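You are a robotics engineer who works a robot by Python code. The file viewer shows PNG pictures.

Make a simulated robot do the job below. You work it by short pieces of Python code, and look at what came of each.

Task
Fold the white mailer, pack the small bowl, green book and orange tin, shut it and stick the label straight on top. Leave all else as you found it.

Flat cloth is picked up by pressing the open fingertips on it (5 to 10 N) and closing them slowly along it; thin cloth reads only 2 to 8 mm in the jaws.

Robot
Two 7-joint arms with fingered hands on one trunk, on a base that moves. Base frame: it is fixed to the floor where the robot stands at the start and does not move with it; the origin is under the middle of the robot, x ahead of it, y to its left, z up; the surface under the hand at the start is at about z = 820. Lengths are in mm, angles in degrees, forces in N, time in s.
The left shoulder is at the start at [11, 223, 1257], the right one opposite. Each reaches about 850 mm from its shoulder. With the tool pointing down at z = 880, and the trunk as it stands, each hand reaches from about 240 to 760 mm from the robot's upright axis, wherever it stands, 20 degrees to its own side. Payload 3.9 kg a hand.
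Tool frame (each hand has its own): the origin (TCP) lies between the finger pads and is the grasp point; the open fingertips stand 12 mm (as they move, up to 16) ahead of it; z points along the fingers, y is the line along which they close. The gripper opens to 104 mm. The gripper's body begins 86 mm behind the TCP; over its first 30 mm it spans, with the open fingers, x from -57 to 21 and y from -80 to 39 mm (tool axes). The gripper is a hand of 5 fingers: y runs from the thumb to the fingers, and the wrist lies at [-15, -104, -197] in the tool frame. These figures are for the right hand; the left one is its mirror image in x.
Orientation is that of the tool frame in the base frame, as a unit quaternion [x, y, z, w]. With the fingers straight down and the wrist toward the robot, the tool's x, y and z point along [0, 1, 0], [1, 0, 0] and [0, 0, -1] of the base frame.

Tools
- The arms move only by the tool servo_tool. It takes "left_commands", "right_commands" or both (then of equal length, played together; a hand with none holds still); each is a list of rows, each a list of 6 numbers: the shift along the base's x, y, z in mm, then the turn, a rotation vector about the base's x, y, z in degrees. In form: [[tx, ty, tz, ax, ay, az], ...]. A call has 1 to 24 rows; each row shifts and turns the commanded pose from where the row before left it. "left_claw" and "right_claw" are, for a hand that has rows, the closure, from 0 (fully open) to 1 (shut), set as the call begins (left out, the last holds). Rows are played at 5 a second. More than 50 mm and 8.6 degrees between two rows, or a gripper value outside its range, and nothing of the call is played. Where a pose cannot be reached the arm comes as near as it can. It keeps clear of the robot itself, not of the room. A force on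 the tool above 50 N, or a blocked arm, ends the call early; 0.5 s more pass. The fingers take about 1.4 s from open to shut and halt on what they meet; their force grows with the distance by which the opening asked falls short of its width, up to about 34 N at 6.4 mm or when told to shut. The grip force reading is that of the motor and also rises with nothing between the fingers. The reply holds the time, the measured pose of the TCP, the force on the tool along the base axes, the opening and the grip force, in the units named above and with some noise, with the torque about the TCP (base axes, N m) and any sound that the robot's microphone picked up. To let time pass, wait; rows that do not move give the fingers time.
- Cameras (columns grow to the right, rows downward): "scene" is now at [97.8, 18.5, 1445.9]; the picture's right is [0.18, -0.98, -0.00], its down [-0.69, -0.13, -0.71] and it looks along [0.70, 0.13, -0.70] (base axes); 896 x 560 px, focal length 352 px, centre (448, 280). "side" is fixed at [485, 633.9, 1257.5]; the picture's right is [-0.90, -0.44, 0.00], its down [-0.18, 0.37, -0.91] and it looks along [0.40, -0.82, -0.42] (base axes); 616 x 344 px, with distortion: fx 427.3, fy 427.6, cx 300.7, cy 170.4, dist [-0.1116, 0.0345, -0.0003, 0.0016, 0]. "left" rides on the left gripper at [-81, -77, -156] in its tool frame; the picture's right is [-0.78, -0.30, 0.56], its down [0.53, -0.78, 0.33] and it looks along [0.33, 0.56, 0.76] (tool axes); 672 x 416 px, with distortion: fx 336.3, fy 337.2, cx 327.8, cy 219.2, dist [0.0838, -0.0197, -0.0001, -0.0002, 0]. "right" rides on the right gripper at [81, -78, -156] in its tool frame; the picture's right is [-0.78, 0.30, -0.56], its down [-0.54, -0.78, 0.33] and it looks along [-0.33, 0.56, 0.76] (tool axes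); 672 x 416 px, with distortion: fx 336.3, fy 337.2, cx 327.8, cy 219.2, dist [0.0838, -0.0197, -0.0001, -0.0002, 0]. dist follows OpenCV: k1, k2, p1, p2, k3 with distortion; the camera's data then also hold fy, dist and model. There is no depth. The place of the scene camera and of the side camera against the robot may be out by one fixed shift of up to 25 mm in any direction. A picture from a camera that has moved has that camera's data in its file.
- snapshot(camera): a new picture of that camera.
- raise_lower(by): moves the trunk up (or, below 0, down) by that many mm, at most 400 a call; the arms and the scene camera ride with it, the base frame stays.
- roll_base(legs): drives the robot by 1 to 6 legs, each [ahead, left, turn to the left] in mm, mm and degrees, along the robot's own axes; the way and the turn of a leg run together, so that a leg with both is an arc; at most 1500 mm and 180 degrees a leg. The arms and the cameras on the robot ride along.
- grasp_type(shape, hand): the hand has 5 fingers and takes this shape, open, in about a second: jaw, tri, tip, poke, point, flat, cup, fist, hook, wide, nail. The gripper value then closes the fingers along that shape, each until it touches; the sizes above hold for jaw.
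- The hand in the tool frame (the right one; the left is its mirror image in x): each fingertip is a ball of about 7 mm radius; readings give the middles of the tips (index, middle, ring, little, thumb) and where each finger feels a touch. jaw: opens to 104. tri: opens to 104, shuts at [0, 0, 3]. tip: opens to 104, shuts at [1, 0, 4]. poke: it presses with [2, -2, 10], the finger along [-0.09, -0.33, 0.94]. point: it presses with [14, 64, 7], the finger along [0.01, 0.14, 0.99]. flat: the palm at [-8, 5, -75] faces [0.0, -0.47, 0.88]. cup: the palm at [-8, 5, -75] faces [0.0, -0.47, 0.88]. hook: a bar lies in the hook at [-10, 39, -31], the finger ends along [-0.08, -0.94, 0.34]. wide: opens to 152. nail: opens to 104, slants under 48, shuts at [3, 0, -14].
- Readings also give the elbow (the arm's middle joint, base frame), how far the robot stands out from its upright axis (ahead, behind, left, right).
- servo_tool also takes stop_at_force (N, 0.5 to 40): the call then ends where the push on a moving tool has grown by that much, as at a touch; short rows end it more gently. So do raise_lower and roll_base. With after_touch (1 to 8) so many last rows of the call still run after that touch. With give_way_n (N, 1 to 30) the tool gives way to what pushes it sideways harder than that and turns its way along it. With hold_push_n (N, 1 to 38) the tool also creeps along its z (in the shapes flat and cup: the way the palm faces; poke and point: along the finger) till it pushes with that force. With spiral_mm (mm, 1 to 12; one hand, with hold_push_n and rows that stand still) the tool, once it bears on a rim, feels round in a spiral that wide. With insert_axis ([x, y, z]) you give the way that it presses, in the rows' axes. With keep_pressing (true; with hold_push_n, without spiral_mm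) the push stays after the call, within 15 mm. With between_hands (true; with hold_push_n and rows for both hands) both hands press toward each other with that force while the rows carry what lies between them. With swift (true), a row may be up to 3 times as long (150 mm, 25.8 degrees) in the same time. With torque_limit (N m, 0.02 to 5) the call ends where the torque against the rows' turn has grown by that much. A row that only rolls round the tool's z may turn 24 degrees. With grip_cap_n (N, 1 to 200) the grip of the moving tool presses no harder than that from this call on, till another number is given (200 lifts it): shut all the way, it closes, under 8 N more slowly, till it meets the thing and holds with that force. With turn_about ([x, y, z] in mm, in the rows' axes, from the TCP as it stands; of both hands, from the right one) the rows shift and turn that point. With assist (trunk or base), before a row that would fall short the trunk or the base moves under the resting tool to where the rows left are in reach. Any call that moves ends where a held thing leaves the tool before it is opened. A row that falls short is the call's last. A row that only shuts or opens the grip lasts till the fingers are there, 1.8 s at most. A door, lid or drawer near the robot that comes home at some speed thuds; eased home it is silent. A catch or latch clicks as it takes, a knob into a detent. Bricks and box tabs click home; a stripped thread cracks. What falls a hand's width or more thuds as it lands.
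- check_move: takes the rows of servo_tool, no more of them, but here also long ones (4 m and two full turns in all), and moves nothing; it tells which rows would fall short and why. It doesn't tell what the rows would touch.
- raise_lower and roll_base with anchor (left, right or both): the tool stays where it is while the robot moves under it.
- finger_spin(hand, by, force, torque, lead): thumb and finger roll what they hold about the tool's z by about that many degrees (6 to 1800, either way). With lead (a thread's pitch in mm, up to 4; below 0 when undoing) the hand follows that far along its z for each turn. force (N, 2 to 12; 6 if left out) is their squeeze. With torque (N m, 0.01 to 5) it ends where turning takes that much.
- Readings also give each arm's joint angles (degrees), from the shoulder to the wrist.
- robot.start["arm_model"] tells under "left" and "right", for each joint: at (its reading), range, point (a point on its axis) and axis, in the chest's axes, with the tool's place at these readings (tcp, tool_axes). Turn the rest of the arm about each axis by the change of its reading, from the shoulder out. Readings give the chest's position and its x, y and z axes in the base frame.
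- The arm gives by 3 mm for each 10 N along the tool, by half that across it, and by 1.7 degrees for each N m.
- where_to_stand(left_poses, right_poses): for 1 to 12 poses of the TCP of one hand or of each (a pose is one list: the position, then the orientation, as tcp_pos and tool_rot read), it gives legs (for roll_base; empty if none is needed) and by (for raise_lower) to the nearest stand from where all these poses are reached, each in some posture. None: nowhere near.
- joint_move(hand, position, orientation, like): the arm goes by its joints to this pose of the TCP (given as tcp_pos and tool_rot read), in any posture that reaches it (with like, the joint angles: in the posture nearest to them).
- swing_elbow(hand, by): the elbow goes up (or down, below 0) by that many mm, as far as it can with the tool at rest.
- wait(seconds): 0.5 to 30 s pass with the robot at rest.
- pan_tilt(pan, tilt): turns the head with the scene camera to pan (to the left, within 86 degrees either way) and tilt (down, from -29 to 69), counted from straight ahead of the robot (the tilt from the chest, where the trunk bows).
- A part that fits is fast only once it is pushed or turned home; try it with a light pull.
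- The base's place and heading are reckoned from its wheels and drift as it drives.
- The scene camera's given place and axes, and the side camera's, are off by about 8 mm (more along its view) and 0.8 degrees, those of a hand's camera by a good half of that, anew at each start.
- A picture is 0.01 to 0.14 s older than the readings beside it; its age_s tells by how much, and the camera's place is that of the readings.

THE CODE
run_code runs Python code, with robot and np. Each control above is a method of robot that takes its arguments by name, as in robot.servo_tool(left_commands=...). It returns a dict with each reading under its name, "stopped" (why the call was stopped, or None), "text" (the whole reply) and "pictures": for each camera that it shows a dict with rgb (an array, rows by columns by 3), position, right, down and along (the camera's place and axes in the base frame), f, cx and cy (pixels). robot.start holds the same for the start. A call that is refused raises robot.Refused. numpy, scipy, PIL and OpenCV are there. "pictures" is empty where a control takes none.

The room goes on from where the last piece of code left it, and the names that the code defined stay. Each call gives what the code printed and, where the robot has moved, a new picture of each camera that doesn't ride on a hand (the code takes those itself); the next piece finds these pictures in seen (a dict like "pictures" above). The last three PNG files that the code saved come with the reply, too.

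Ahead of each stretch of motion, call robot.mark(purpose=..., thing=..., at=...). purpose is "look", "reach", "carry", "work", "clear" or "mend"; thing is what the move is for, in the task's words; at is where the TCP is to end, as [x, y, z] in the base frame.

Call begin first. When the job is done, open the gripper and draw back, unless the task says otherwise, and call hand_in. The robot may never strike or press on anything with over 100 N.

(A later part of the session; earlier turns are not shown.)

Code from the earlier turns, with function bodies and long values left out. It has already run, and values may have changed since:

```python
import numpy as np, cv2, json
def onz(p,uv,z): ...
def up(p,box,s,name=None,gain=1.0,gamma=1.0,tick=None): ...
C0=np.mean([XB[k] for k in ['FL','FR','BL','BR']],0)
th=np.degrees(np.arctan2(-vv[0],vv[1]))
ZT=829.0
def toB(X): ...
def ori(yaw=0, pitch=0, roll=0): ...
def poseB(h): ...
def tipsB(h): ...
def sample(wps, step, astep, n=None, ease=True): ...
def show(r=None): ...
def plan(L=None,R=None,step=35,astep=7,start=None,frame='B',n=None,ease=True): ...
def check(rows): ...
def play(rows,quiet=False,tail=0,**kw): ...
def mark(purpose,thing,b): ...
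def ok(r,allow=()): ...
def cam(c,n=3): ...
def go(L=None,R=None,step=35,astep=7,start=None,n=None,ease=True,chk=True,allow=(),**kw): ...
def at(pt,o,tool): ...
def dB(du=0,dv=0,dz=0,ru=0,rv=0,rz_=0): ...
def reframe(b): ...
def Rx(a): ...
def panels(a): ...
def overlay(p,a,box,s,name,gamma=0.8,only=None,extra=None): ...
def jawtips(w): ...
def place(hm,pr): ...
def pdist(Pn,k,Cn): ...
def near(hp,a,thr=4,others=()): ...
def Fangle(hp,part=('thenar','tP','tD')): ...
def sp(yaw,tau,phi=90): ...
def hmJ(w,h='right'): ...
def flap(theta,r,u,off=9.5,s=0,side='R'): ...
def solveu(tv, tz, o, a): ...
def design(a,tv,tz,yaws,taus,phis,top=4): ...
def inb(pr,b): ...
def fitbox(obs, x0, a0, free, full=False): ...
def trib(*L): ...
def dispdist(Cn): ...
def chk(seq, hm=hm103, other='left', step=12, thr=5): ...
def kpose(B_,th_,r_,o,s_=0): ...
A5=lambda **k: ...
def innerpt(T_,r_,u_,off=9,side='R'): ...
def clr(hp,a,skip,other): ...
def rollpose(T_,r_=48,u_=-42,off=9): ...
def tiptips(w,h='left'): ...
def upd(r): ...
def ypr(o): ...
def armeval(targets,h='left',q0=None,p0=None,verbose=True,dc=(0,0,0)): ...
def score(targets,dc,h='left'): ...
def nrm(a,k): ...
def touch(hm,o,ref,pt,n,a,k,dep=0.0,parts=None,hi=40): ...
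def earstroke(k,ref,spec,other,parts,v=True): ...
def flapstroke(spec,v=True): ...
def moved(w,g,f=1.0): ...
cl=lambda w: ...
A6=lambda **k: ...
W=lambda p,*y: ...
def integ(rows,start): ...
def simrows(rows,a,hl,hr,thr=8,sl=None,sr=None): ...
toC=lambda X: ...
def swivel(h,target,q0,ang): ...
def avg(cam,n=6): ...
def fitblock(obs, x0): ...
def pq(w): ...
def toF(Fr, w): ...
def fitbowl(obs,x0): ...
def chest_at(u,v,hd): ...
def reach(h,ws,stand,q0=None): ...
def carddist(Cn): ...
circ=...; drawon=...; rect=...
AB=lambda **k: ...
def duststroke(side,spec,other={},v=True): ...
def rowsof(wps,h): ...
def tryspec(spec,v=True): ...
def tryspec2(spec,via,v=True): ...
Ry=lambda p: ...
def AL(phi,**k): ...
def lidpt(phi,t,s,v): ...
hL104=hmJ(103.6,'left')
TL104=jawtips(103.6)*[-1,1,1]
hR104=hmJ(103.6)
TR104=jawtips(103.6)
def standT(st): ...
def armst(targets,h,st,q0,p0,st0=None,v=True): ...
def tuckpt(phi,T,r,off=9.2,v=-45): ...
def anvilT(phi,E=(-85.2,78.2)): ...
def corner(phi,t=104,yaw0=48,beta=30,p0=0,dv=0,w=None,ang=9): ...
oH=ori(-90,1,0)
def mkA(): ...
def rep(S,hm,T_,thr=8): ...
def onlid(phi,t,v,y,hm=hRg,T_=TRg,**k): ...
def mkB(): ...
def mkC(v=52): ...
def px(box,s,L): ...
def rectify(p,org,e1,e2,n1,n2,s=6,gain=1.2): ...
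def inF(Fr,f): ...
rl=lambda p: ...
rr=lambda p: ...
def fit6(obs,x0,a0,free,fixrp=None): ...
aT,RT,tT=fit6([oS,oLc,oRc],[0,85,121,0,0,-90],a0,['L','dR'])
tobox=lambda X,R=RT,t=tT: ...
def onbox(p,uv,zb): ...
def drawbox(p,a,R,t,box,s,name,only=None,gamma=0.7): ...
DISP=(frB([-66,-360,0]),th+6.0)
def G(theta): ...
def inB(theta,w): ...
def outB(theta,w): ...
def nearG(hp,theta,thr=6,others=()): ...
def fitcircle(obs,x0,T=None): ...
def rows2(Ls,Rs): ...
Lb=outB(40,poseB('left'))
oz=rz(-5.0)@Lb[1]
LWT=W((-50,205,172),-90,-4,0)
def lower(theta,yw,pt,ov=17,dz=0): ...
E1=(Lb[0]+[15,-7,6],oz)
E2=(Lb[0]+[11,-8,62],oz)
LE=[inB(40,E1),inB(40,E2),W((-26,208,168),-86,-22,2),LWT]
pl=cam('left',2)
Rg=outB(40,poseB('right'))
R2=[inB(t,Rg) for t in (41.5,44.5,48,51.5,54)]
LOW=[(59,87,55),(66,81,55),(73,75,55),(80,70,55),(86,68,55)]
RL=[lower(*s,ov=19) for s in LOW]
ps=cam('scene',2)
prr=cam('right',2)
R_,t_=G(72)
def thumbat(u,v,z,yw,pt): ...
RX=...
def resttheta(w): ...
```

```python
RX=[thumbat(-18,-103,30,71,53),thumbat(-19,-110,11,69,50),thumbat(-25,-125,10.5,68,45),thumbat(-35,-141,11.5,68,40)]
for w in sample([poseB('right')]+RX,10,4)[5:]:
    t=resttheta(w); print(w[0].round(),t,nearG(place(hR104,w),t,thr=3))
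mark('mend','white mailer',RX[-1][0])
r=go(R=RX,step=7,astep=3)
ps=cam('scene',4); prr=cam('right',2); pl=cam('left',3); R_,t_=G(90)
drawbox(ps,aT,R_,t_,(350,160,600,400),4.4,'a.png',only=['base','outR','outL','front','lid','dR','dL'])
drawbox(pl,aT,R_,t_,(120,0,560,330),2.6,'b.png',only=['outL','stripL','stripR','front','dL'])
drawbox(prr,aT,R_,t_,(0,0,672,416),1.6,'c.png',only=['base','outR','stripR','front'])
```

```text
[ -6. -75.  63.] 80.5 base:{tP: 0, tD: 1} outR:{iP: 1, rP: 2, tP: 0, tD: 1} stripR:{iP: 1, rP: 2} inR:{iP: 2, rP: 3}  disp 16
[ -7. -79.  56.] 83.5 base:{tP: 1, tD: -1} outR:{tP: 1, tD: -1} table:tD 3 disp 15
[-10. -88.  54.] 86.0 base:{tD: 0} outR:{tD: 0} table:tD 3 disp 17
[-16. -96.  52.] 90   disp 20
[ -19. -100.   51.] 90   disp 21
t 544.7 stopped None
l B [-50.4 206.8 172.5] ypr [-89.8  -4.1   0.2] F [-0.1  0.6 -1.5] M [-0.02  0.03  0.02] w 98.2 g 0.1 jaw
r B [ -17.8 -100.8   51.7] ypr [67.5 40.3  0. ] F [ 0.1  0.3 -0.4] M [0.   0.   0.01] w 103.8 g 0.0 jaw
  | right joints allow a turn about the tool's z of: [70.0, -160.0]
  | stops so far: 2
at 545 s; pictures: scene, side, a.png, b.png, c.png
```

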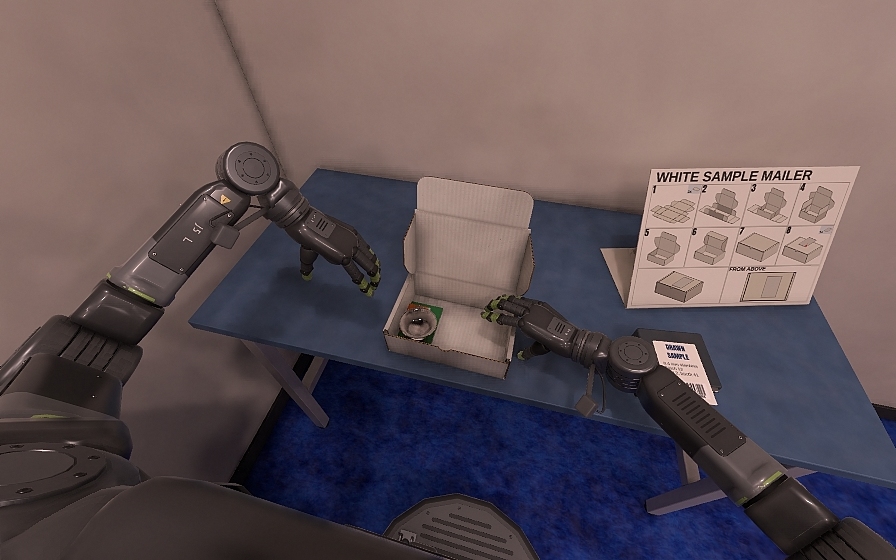

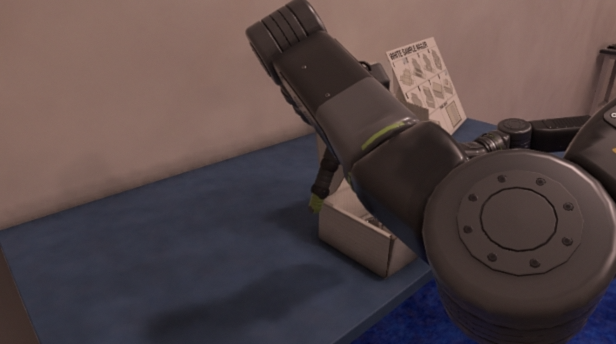

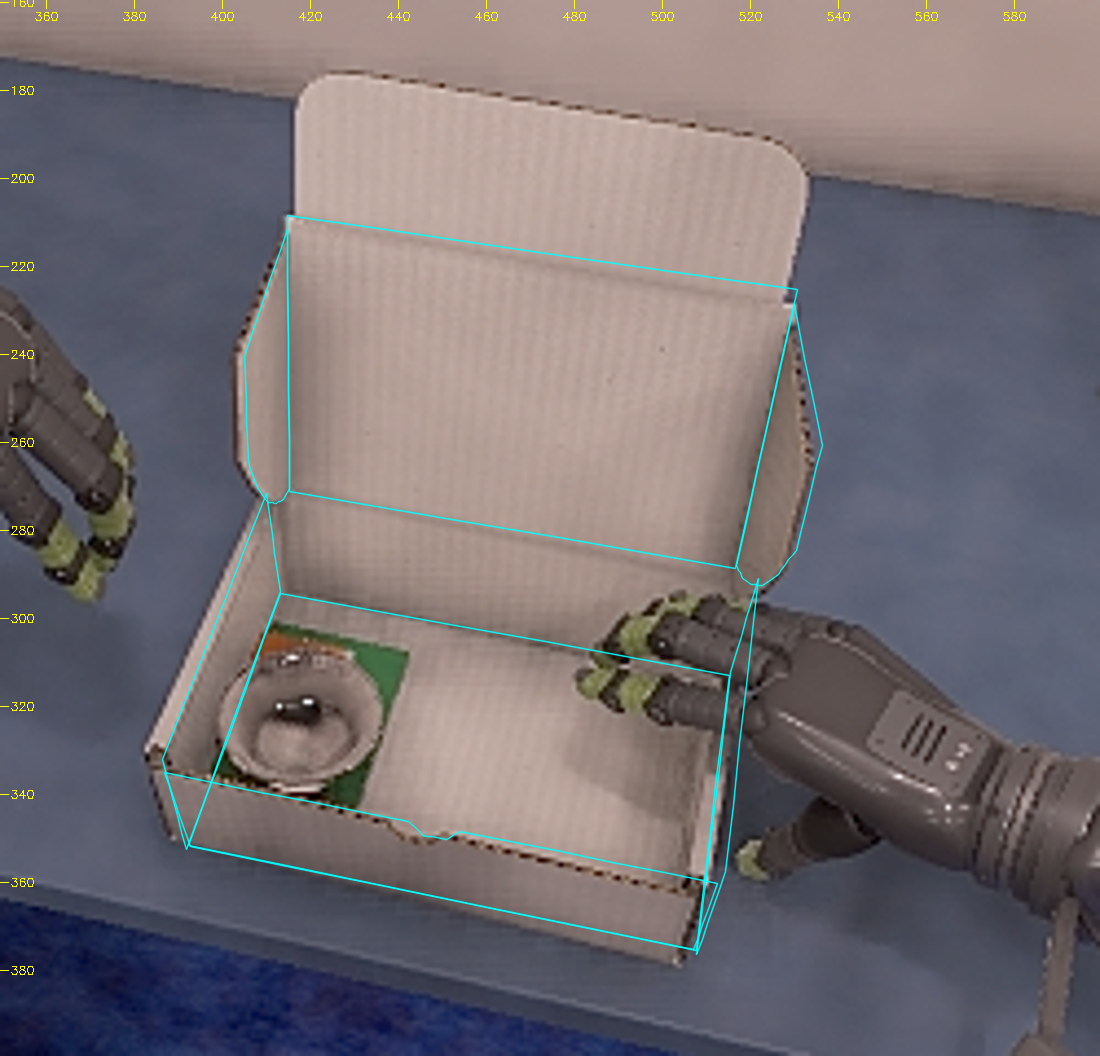

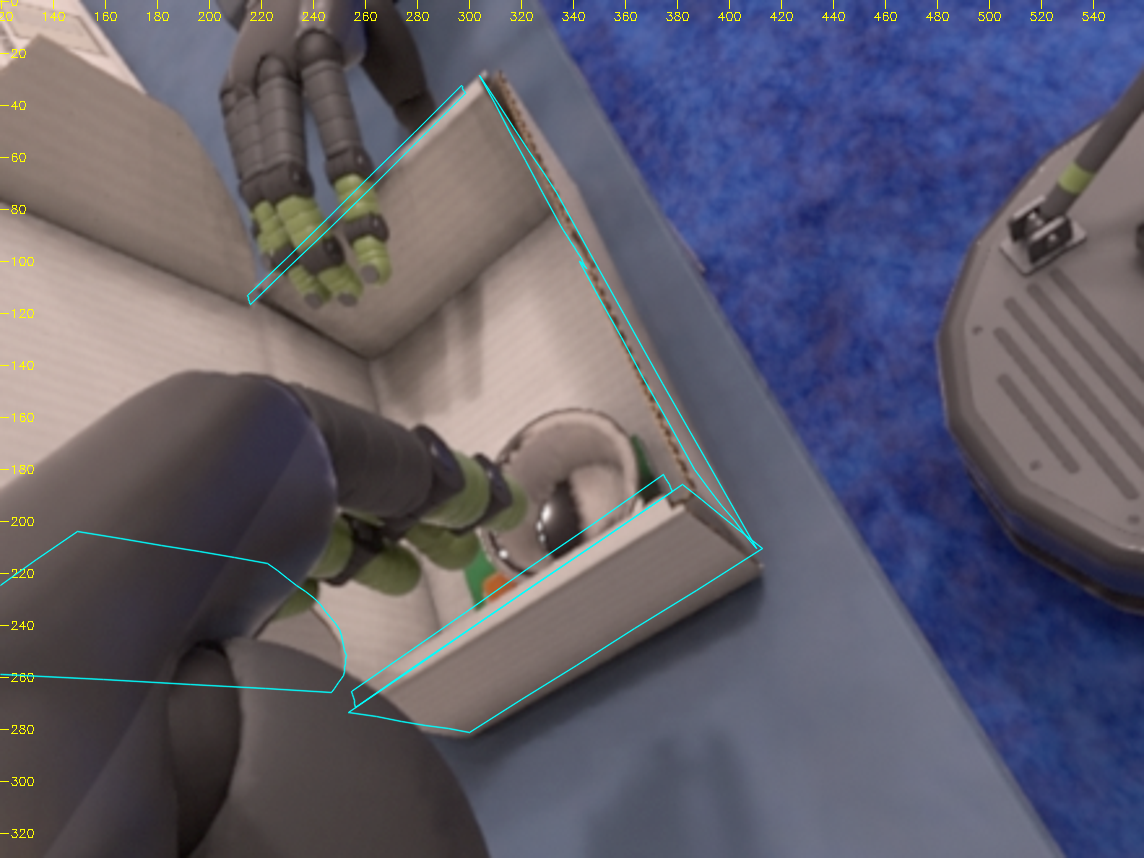

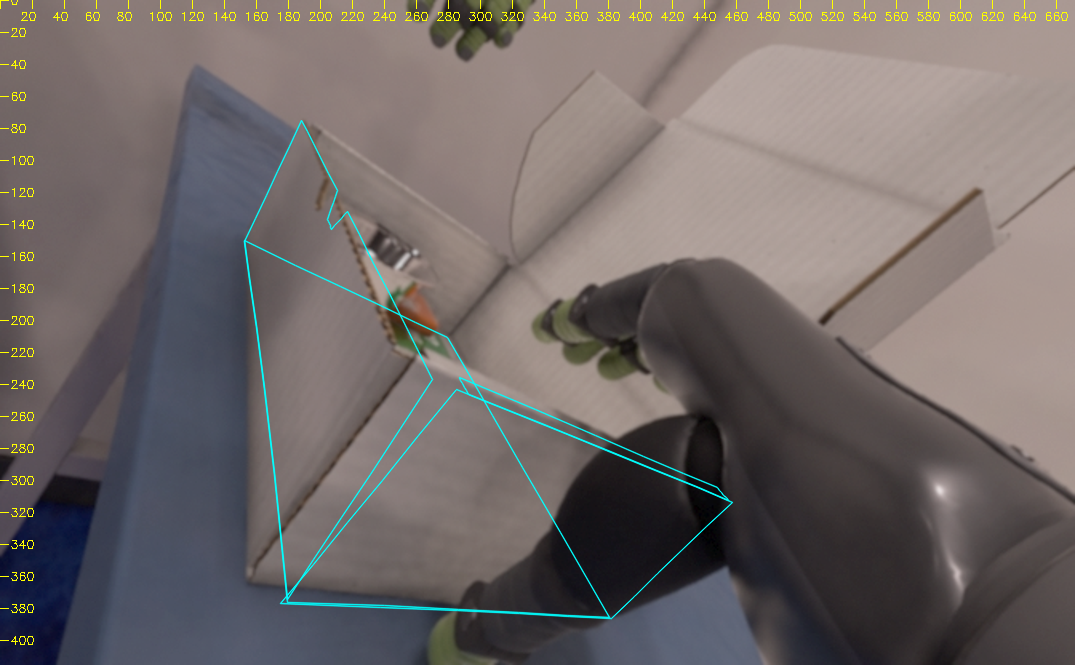

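```python
oS=(ps,(350,160),4.4,[('lid',150,-110,794,305),('lid',150,110,286,216),('front',0,-118,682,965),('front',0,118,173,838),('front',77,118,150,762),('front',77,-118,697,892),('dR',68,119,815,470),('dL',68,-119,236,352),('dL',68,-66,237,455)])
oS=(ps,(350,160),4.4,[('lid',150,-110,794,305),('lid',150,110,286,216),('outR',0,-78.5,682,965),('outL',0,78.5,173,838),('front',77,-118,150,762),('front',77,118,697,892),('dR',68,119,815,470),('dL',68,-119,236,352),('dL',68,-66,237,455)])
oLc=(pl,(120,0),2.6,[('outL',0,78.5,762,566),('outL',0,-78.5,470,736),('outL',78,78.5,682,503),('front',77,118,498,72),('outR',78,-78.5,486,72),('dR',68,119,40,36)])
oRc=(prr,(0,0),1.6,[('outR',0,-78.5,249,581),('outR',78,-78.5,416,360),('dR',68,119,978,189),('dL',68,-119,595,71),('dL',68,-66,535,132),('lid',150,-110,1003,236)])
z,aN=fitbox([oS,oLc,oRc],[-3,3,-2],AB(L=-8,dL=91,dR=78),['L','dL','dR'])
reframe(z[:3]); F8=(C0[0],C0[1],ZT,th); show()
overlay(ps,aN,(370,260,530,385),7.5,'a.png',only=['stripL','stripR','front','base'])
up(ps,(385,290,455,350),16,'b.png',gamma=0.8,tick=10); up(pl,(280,140,400,250),9,'c.png',gamma=0.75,tick=10);
```

```text
pose [-3.3  2.4 -2.5] {'L': -6.7, 'dL': 90.0, 'dR': 76.7} rms 1.15 max 4.4
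t 544.7 stopped None
l B [-56.  202.2 172.5] ypr [-87.3  -4.1   0.2] F [-0.1  0.6 -1.5] M [-0.02  0.03  0.02] w 98.2 g 0.1 jaw
r B [ -10.  -103.7   51.7] ypr [70.  40.3  0. ] F [ 0.1  0.3 -0.4] M [0.   0.   0.01] w 103.8 g 0.0 jaw
  | right joints allow a turn about the tool's z of: [70.0, -160.0]
  | stops so far: 2
at 545 s; pictures: a.png, b.png, c.png
```

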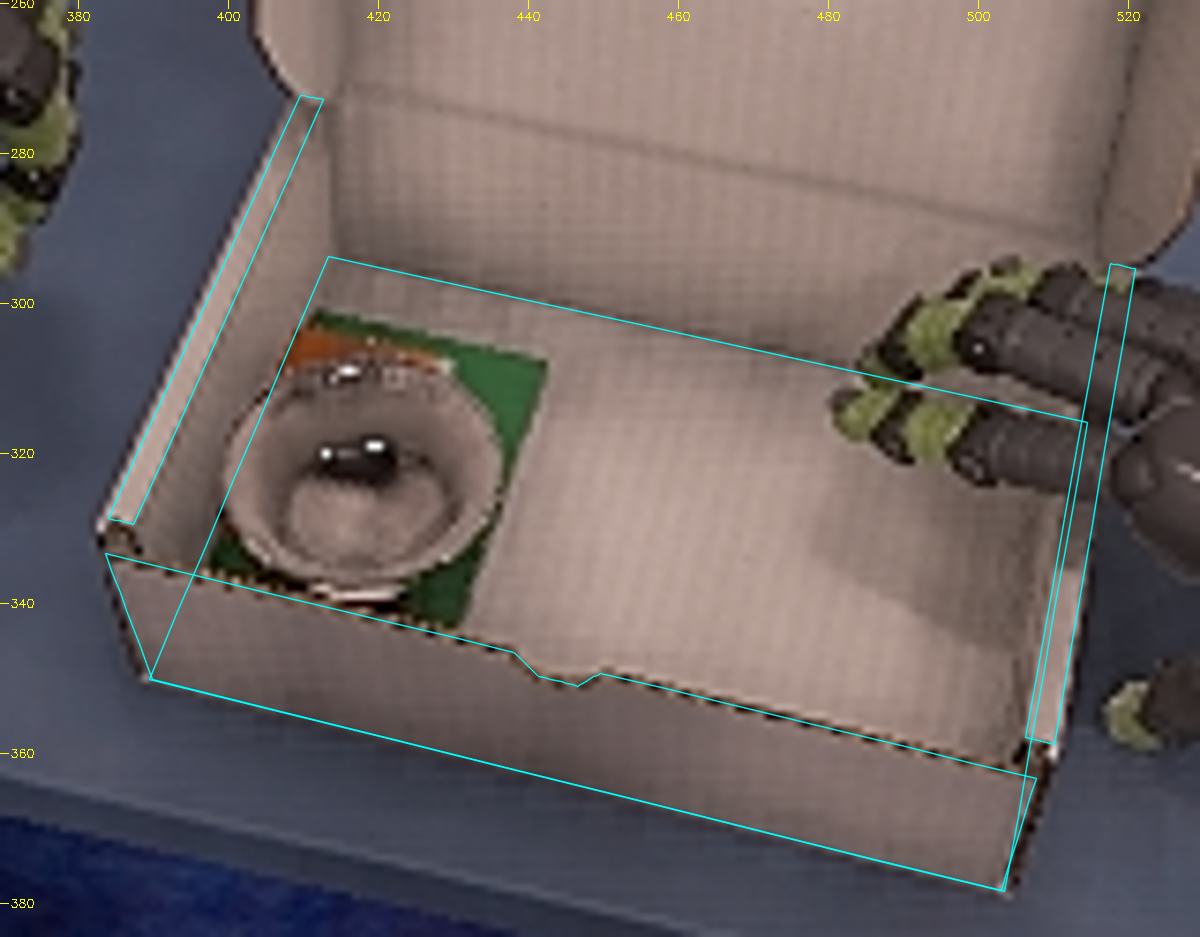

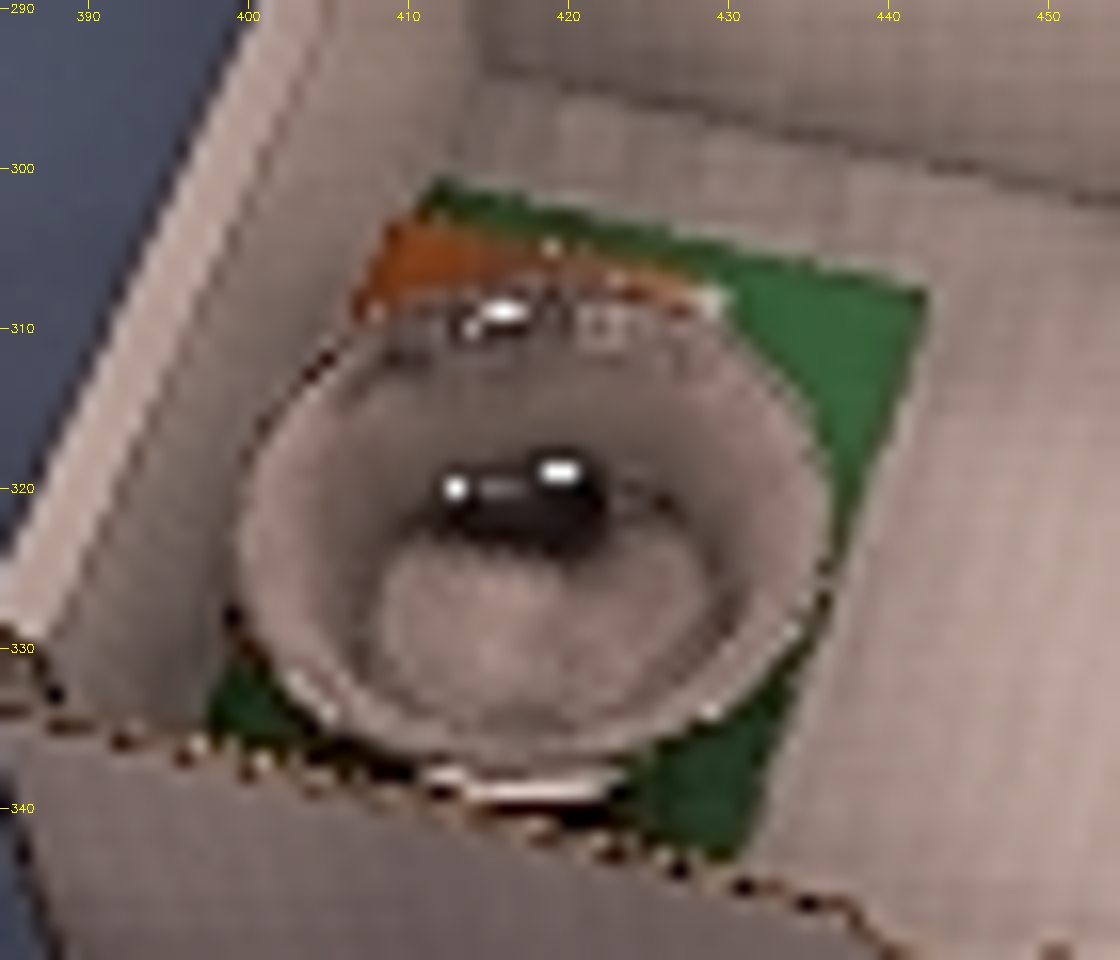

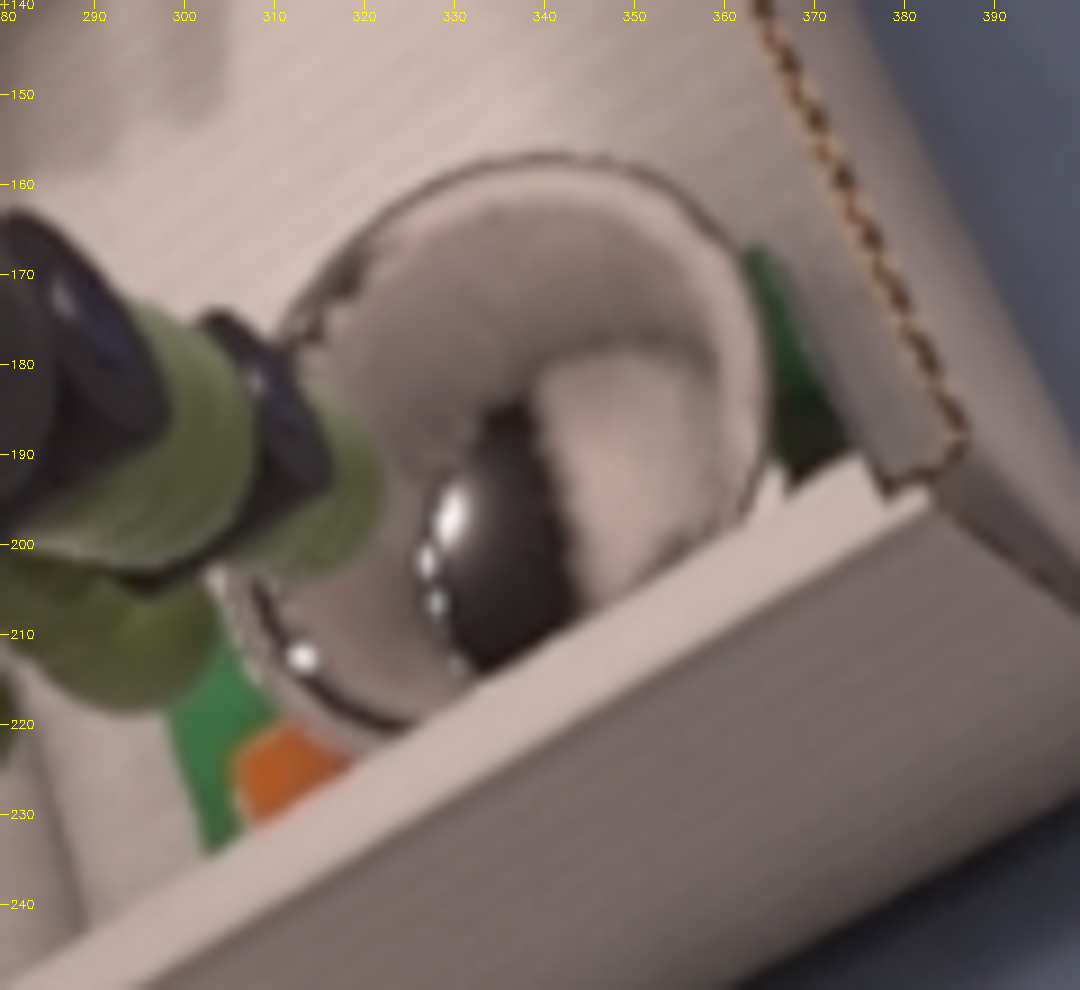

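```python
uvS=px((385,290),16,[(237,540),(270,420),(380,315),(520,278),(650,300),(770,385),(835,500),(815,620),(715,735),(540,797),(400,775),(285,680)])
uvL=px((280,140),9,[(540,152),(650,170),(740,260),(770,380),(745,510),(400,205),(300,300),(215,590),(265,680),(350,755)])
zb,XB,nB=fitcircle([(ps,uvS),(pl,uvL)],np.array([-25,72,58,10,3,38.]))
print('book',toB(onz(ps,px((385,290),16,[(438,178),(930,290),(750,850)]),ZT+11)).round().tolist(),toB(onz(pl,px((280,140),9,[(755,245)]),ZT+11)).round().tolist())
print('tin',toB(onz(ps,px((385,290),16,[(390,222),(700,295)]),ZT+25)).round().tolist(),toB(onz(pl,px((280,140),9,[(235,770)]),ZT+25)).round().tolist())
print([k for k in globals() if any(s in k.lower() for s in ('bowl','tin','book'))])
```

```text
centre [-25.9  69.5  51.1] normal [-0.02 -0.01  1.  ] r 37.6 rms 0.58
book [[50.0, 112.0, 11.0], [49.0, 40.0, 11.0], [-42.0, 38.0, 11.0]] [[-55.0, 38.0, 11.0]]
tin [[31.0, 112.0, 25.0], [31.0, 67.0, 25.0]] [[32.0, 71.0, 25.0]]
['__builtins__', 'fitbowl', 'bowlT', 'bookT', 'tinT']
at 545 s; pictures: none, as the robot has not moved
```

```python
a0=AB(L=-6.7,dL=90,dR=77); DISP=(DISP[0],DISP[1])
def stackdist(hp,sh=(0,0)):
    C=hp[0]-[sh[0],sh[1],0]; r_=np.hypot(C[:,0]+26,C[:,1]-69.5); dz=np.clip(C[:,2],24,51); db=np.hypot(np.maximum(r_-(25+(dz-24)/27*12.6),0),C[:,2]-dz)-hp[1]
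    db=np.minimum(db,np.hypot(r_-37.6,C[:,2]-51)-hp[1])
    dt=np.linalg.norm(np.maximum(np.maximum(np.array([-37,68,0])-C,C-np.array([32,112,24])),0),axis=1)-hp[1]
    return 'bowl %s %.0f tin %s %.0f'%(hp[2][db.argmin()],db.min(),hp[2][dt.argmin()],dt.min())
hR85=hmJ(90); TR85=jawtips(90)
oD=ori(60,2,0); DG=at((14,51,23),oD,TR85[0]); print(DG[0].round(),(TR85@oD.T+DG[0]).round().tolist(),stackdist(place(hR85,(DG[0]-[0,0,4],oD))))
HOLD=at((4,119.5,87.3),oH,TL104[1]); hpL=place(hL104,HOLD)
AD=[W((-24,-112,96),70,30,0),W((-26,-84,118),66,16,0),W((-14,-14,100),61,5,0),(DG[0]+[0,-5,34],oD),DG]
chk([(a0,poseB('right'))]+[(a0,w) for w in AD],hm=hR85,other=None,thr=7)
for w in sample(AD[2:],12,7): print(w[0].round(),stackdist(place(hR85,w)))
DE=(DG[0]+[12,-46,-4],oD); print('end',near(place(hR85,DE),a0,thr=12,others=[hpL]))
LA=[(HOLD[0]+[-8,14,34],HOLD[1]),(HOLD[0]+[0,1,6],HOLD[1])]
chk([(a0,poseB('left'))]+[(a0,w) for w in LA],hm=hL104,other=None,thr=7)
rows=plan(L=LA,R=AD,step=28,astep=7); print(len(rows['left_commands'])); check(rows);
```

```text
[-6.  4. 24.] [[14.0, 51.0, 23.0], [29.0, 43.0, 22.0], [44.0, 35.0, 26.0], [56.0, 26.0, 44.0], [-33.0, -42.0, 20.0]] bowl iM -2 tin iD 10
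[ -14. -106.   63.] dR:{lP: 0, lM: 2} 
[ -17. -108.   74.] dR:{lP: -1, lM: 3} 
[ -21. -110.   85.] dR:{lP: 0, lM: 5} 
[ -24. -112.   96.] dR:{lP: 4} 
[-14. -14. 100.] bowl iD 44 tin iD 78
[-13. -12.  95.] bowl iD 39 tin iD 72
[-11.  -9.  84.] bowl iD 28 tin iD 60
[-9. -6. 74.] bowl iD 17 tin iD 49
[-7. -3. 63.] bowl iD 7 tin iD 38
[-6. -1. 52.] bowl iD 1 tin iD 27
[-6.  1. 41.] bowl iD 1 tin iD 18
[-6.  3. 30.] bowl iM -1 tin iD 11
[-6.  4. 24.] bowl iM -1 tin iD 10
end base:{iD: 10, mD: 9, tD: 6} back:{lP: 6, lM: 3, lD: 3} lid:{lP: 6, lM: 6} dR:{palm: 9} inR:{tP: 10, tD: 11} table:tD 8
[ -7. 180.  96.] dL:{lM: 4, lD: 4} outL:{mD: 6} stripL:{mD: 6} 
11
CHECK: every row is in reach
left fingertips at the last pose, as now bent (base frame): [[657.0, 82.0, 914.0], [673.0, 75.0, 913.0], [689.0, 68.0, 916.0], [704.0, 66.0, 936.0], [708.0, 189.0, 914.0]]
right fingertips at the last pose, as now bent (base frame): [[661.0, 12.0, 843.0], [672.0, 0.0, 842.0], [683.0, -13.0, 846.0], [689.0, -28.0, 865.0], [573.0, -65.0, 840.0]]
at 545 s; pictures: scene, side
```

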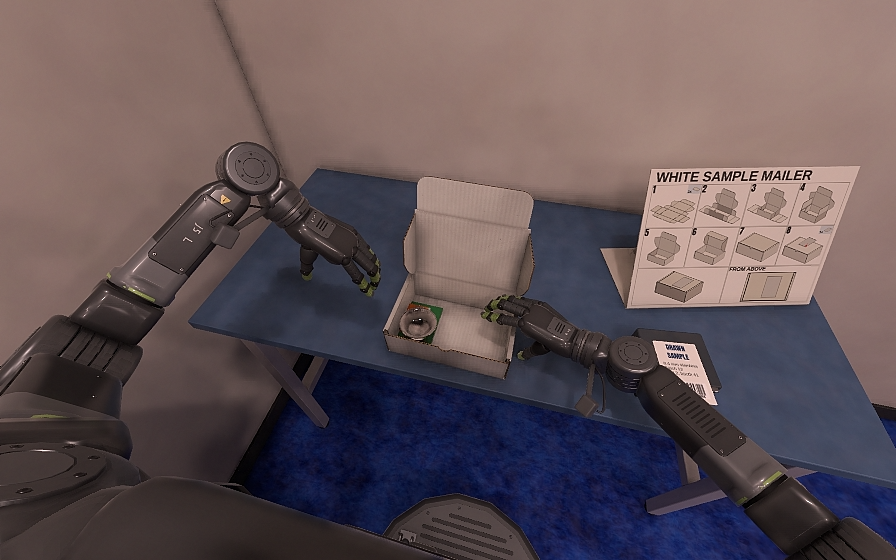

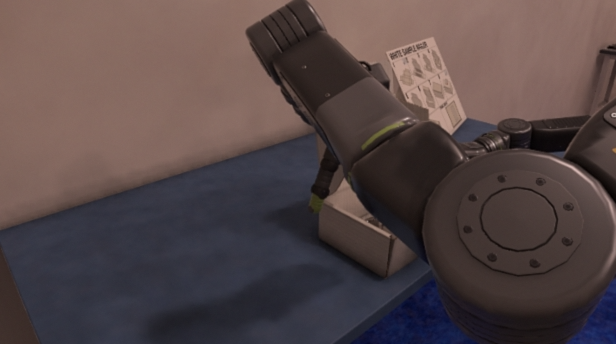

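```python
oD=ori(58,2,0); DG=at((18,49,23),oD,TR85[0]); print((TR85@oD.T+DG[0]).round().tolist(),stackdist(place(hR85,(DG[0]-[0,0,4],oD))))
AD=[W((-26,-104,66),70,38,0),W((-34,-108,100),69,28,0),W((-30,-80,120),65,15,0),W((-10,-14,100),60,5,0),(DG[0]+[3,-6,34],oD),DG]
chk([(a0,poseB('right'))]+[(a0,w) for w in AD],hm=hR85,other=None,thr=6)
print([stackdist(place(hR85,w)) for w in sample(AD[4:],12,7)])
rows=plan(L=LA,R=AD,step=26,astep=7); c=robot.check_move(**rows); assert 'every row' in c['text']
mark('mend','green book',DG[0])
r=ok(play(rows,right_claw=cl(90),grip_cap_n=200)); print(tipsB('left').round(1),tipsB('right').round(1))
ps=cam('scene',3); prr=cam('right',3); pl=cam('left',3)
overlay(pl,a0,(180,80,480,300),3.6,'a.png',only=['dL','outL','stripL'])
drawon(prr,[rect((-2.5,75.5),0,105,73,11),circ((-26,69.5),37.6,51)],(150,60,520,330),3,'b.png')
overlay(ps,a0,(360,240,540,385),6,'c.png',only=['stripL','stripR'])
```

```text
[[18.0, 49.0, 23.0], [33.0, 41.0, 22.0], [47.0, 32.0, 26.0], [59.0, 22.0, 44.0], [-32.0, -42.0, 20.0]] bowl iM 2 tin iD 12
[ -18. -104.   59.] dR:{lP: 6, lM: 6} 
['bowl iD 10 tin iD 34', 'bowl iD 8 tin iD 29', 'bowl iD 7 tin iD 20', 'bowl iM 4 tin iD 14', 'bowl iM 3 tin iD 12']
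t 547.5 stopped None
l B [ -6.1 178.2  96.5] ypr [-90.1   1.   -0.3] F [ 1.4  0.2 -0.3] M [-0.01  0.02 -0.03] w 98.2 g 0.0 jaw
r B [-5.6  2.9 24.3] ypr [58.2  1.9  0.5] F [ 0.1 -0.2  0.4] M [-0.02 -0.02 -0.02] w 94.0 g 0.2 jaw
  | left joints allow a turn about the tool's z of: [290.0, -80.0]
  | right joints allow a turn about the tool's z of: [80.0, -70.0]
  | stops so far: 2
[[-11.2 119.   94.6]
 [  4.7 118.7  93.3]
 [ 21.6 118.   95.8]
 [ 36.4 121.3 116.5]
 [ -6.2 237.   94.2]] [[ 14.3  46.6  19.3]
 [ 31.4  41.2  21.2]
 [ 44.9  33.7  26.1]
 [ 59.1  25.1  43.3]
 [-33.1 -41.8  19.5]]
at 548 s; pictures: scene, side, a.png, b.png, c.png
```

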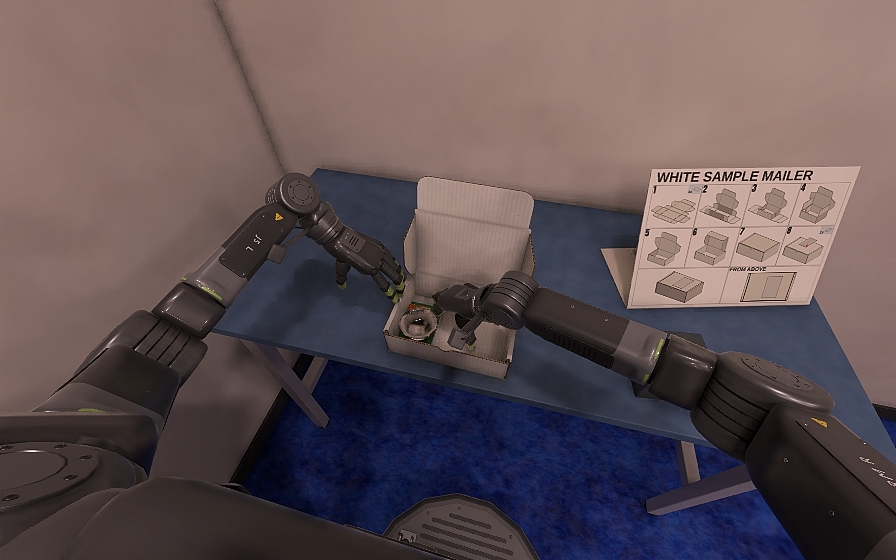

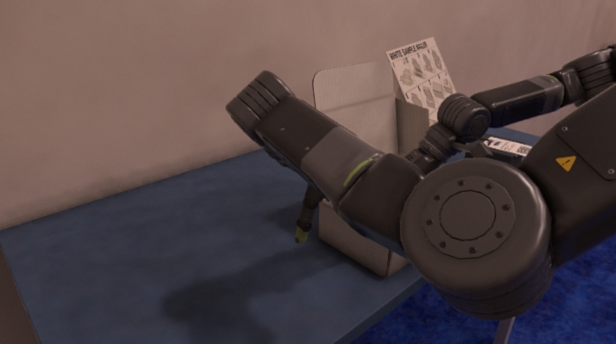

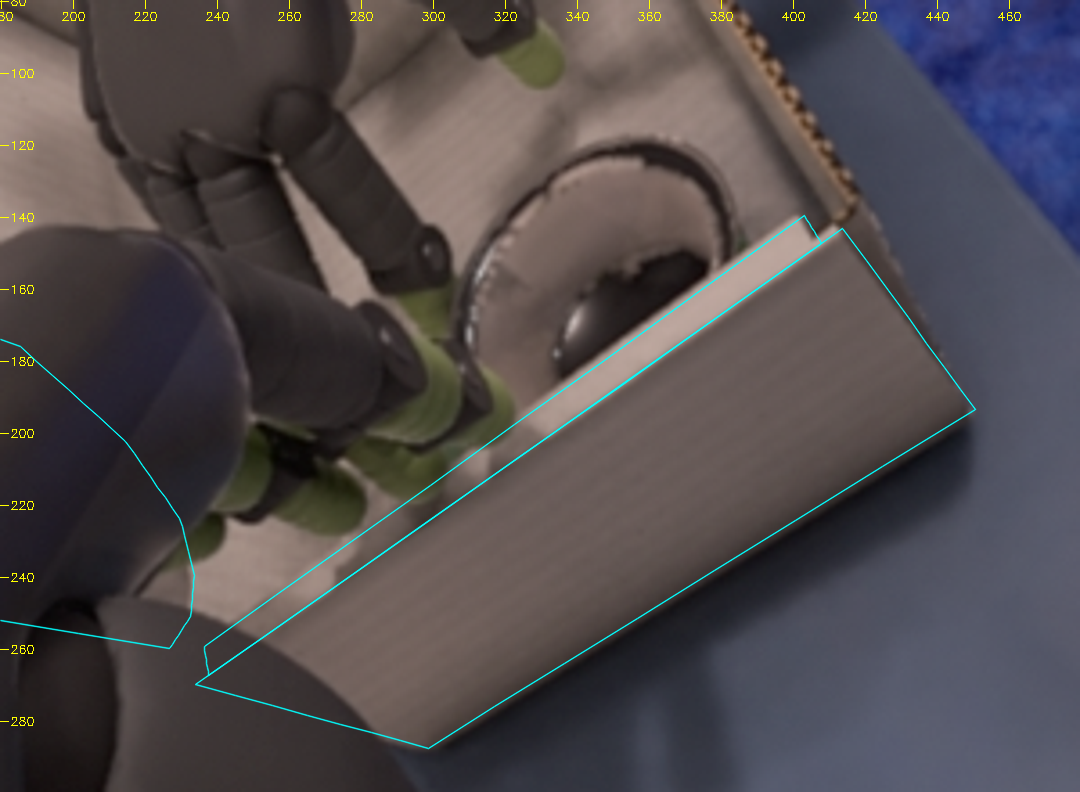

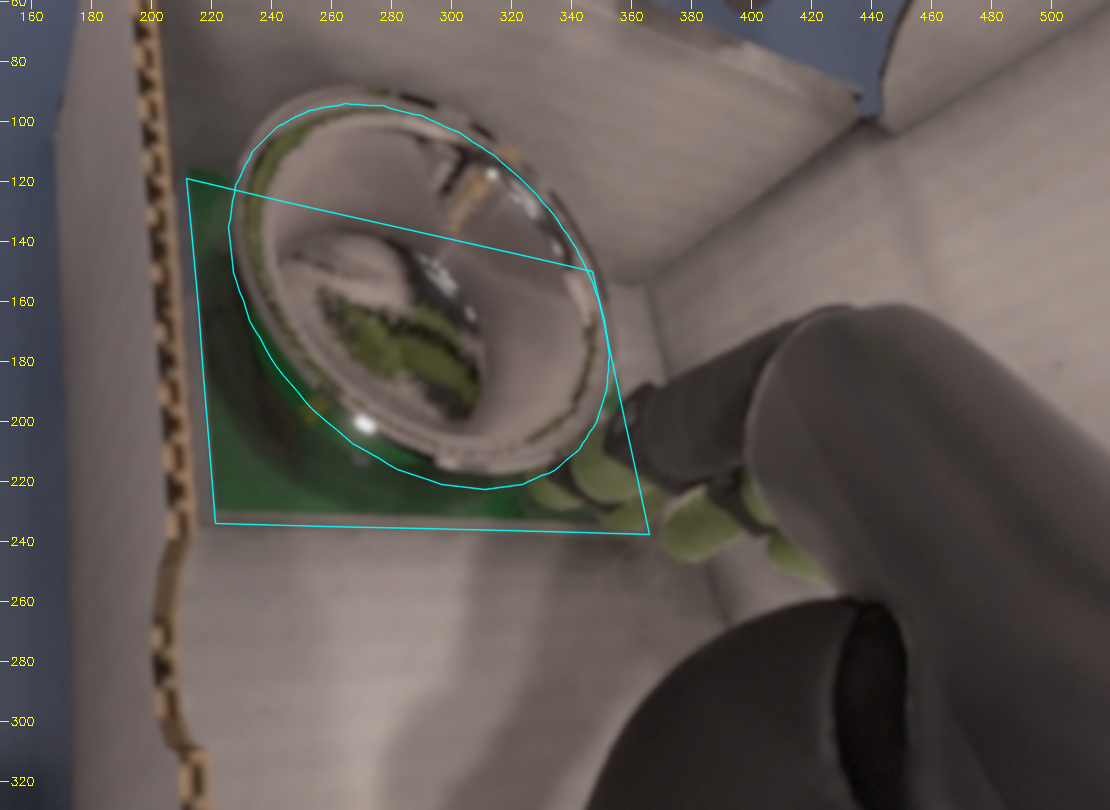

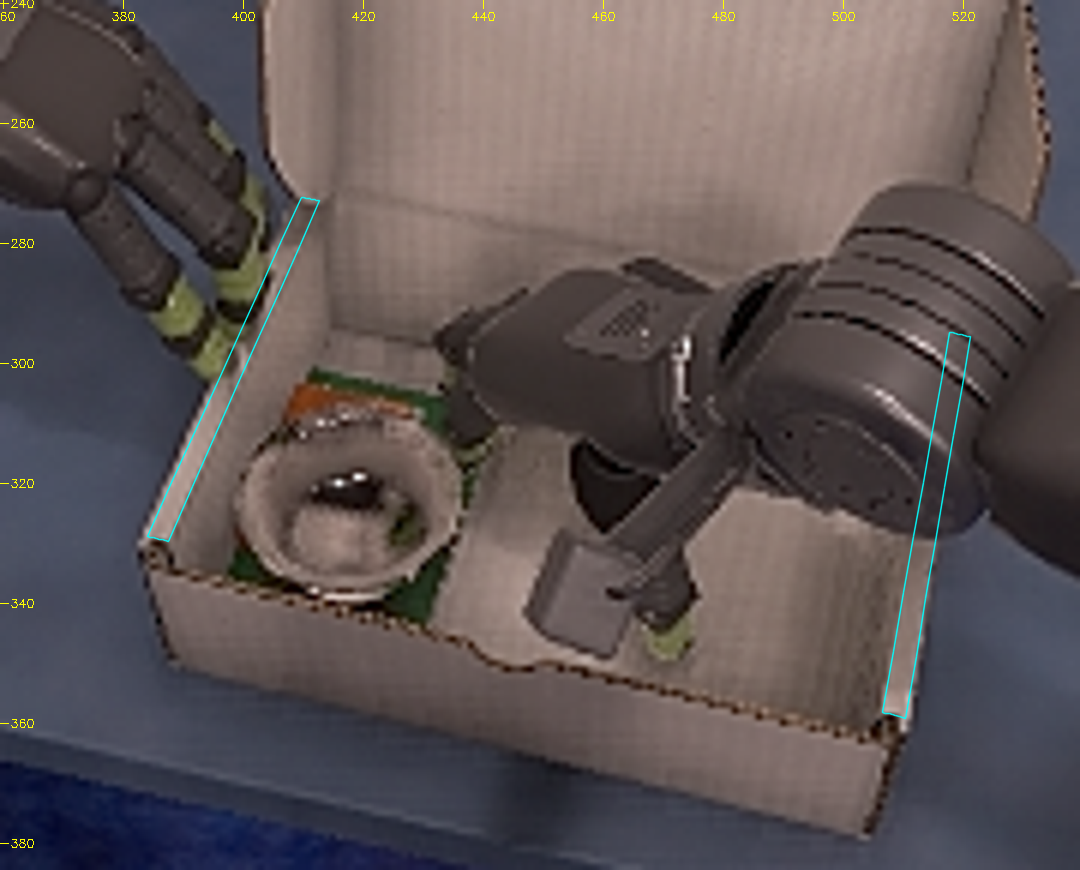

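```python
mark('mend','green book',DG[0]+[7,-44,-4])
r=ok(play({'left_commands':[dB(0,0,-3.5),dB(0,0.2,-3),dB(0,0.3,-2),dB(0,0.3,-1)],'right_commands':[dB(1.5,2,-0.5),dB(0.5,0.5,-1.5),dB(0,0,-1.5),dB(0,0,-1)]},hold_push_n=9))
print(tipsB('left').round(1),tipsB('right').round(1))
assert r['left_contact_force'][2]>4 and r['right_contact_force'][2]>4
f=np.array([.06,.12,.16,.16,.16,.16,.12,.06])
r=ok(play({'right_commands':[dB(7*x,-24*x,0) for x in f[[0,1,2,5,6,7]]/f[[0,1,2,5,6,7]].sum()]},hold_push_n=7))
print(tipsB('left').round(1),tipsB('right').round(1))
ps=cam('scene',3); prr=cam('right',2)
overlay(ps,a0,(360,240,540,385),6,'c.png',only=['stripL','stripR','front'])
drawon(prr,[rect((-2.5,75.5),0,105,73,11),circ((-26,69.5),37.6,51)],(150,60,520,330),3,'b.png')
```

```text
t 548.9 stopped None
l B [ -6.1 177.9  87.8] ypr [-90.1   2.4   0.3] F [-1.5  1.6 12.3] M [-0.74 -0.11  0.  ] w 98.1 g 0.1 jaw
r B [-2.7  6.9 21.3] ypr [58.2  3.2 -0. ] F [ 0.5 -3.3 11.3] M [ 0.36 -0.34 -0.1 ] w 89.6 g 0.0 jaw
  | left_touch: [-, [8.2, 62.8, 11.4], -, -, -]
  | right_touch: [-, [-9.0, 51.6, 11.1], -, -, -]
  | left joints allow a turn about the tool's z of: [300.0, -80.0]
  | right joints allow a turn about the tool's z of: [80.0, -60.0]
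  | stops so far: 2
[[-11.2 118.6  87.3]
 [  5.4 117.3  87.5]
 [ 21.6 117.7  88.9]
 [ 36.2 121.5 109.6]
 [ -6.1 236.6  84.1]] [[ 20.   55.3  20.1]
 [ 32.8  44.   20.9]
 [ 47.8  37.6  24.5]
 [ 61.5  28.7  41.8]
 [-30.2 -37.8  15.3]]
t 550.7 stopped None
l B [ -5.9 178.   87.6] ypr [-90.2   2.7   0.8] F [-2.1  0.2 12.4] M [-0.71 -0.06 -0.04] w 98.2 g 0.0 jaw
r B [  2.  -17.   18.1] ypr [58.6  2.6  0.4] F [-0.6  0.6  4.5] M [ 0.27 -0.08  0.12] w 90.9 g 0.0 jaw
  | left_touch: [-, [7.9, 63.1, 10.9], -, -, -]
  | right_touch: [[10.8, 61.5, 9.0], -, -, -, -]
  | right joints allow a turn about the tool's z of: [90.0, -70.0]
  | stops so far: 2
[[-11.1 118.7  87.4]
 [  5.2 118.3  86.6]
 [ 21.7 117.7  89.2]
 [ 36.1 121.6 110. ]
 [ -5.8 236.7  83.6]] [[ 24.7  33.4  17.9]
 [ 38.9  21.8  16.6]
 [ 52.3  14.1  20.5]
 [ 66.4   5.4  37.7]
 [-25.2 -61.9  12.7]]
at 551 s; pictures: scene, side, c.png, b.png
```

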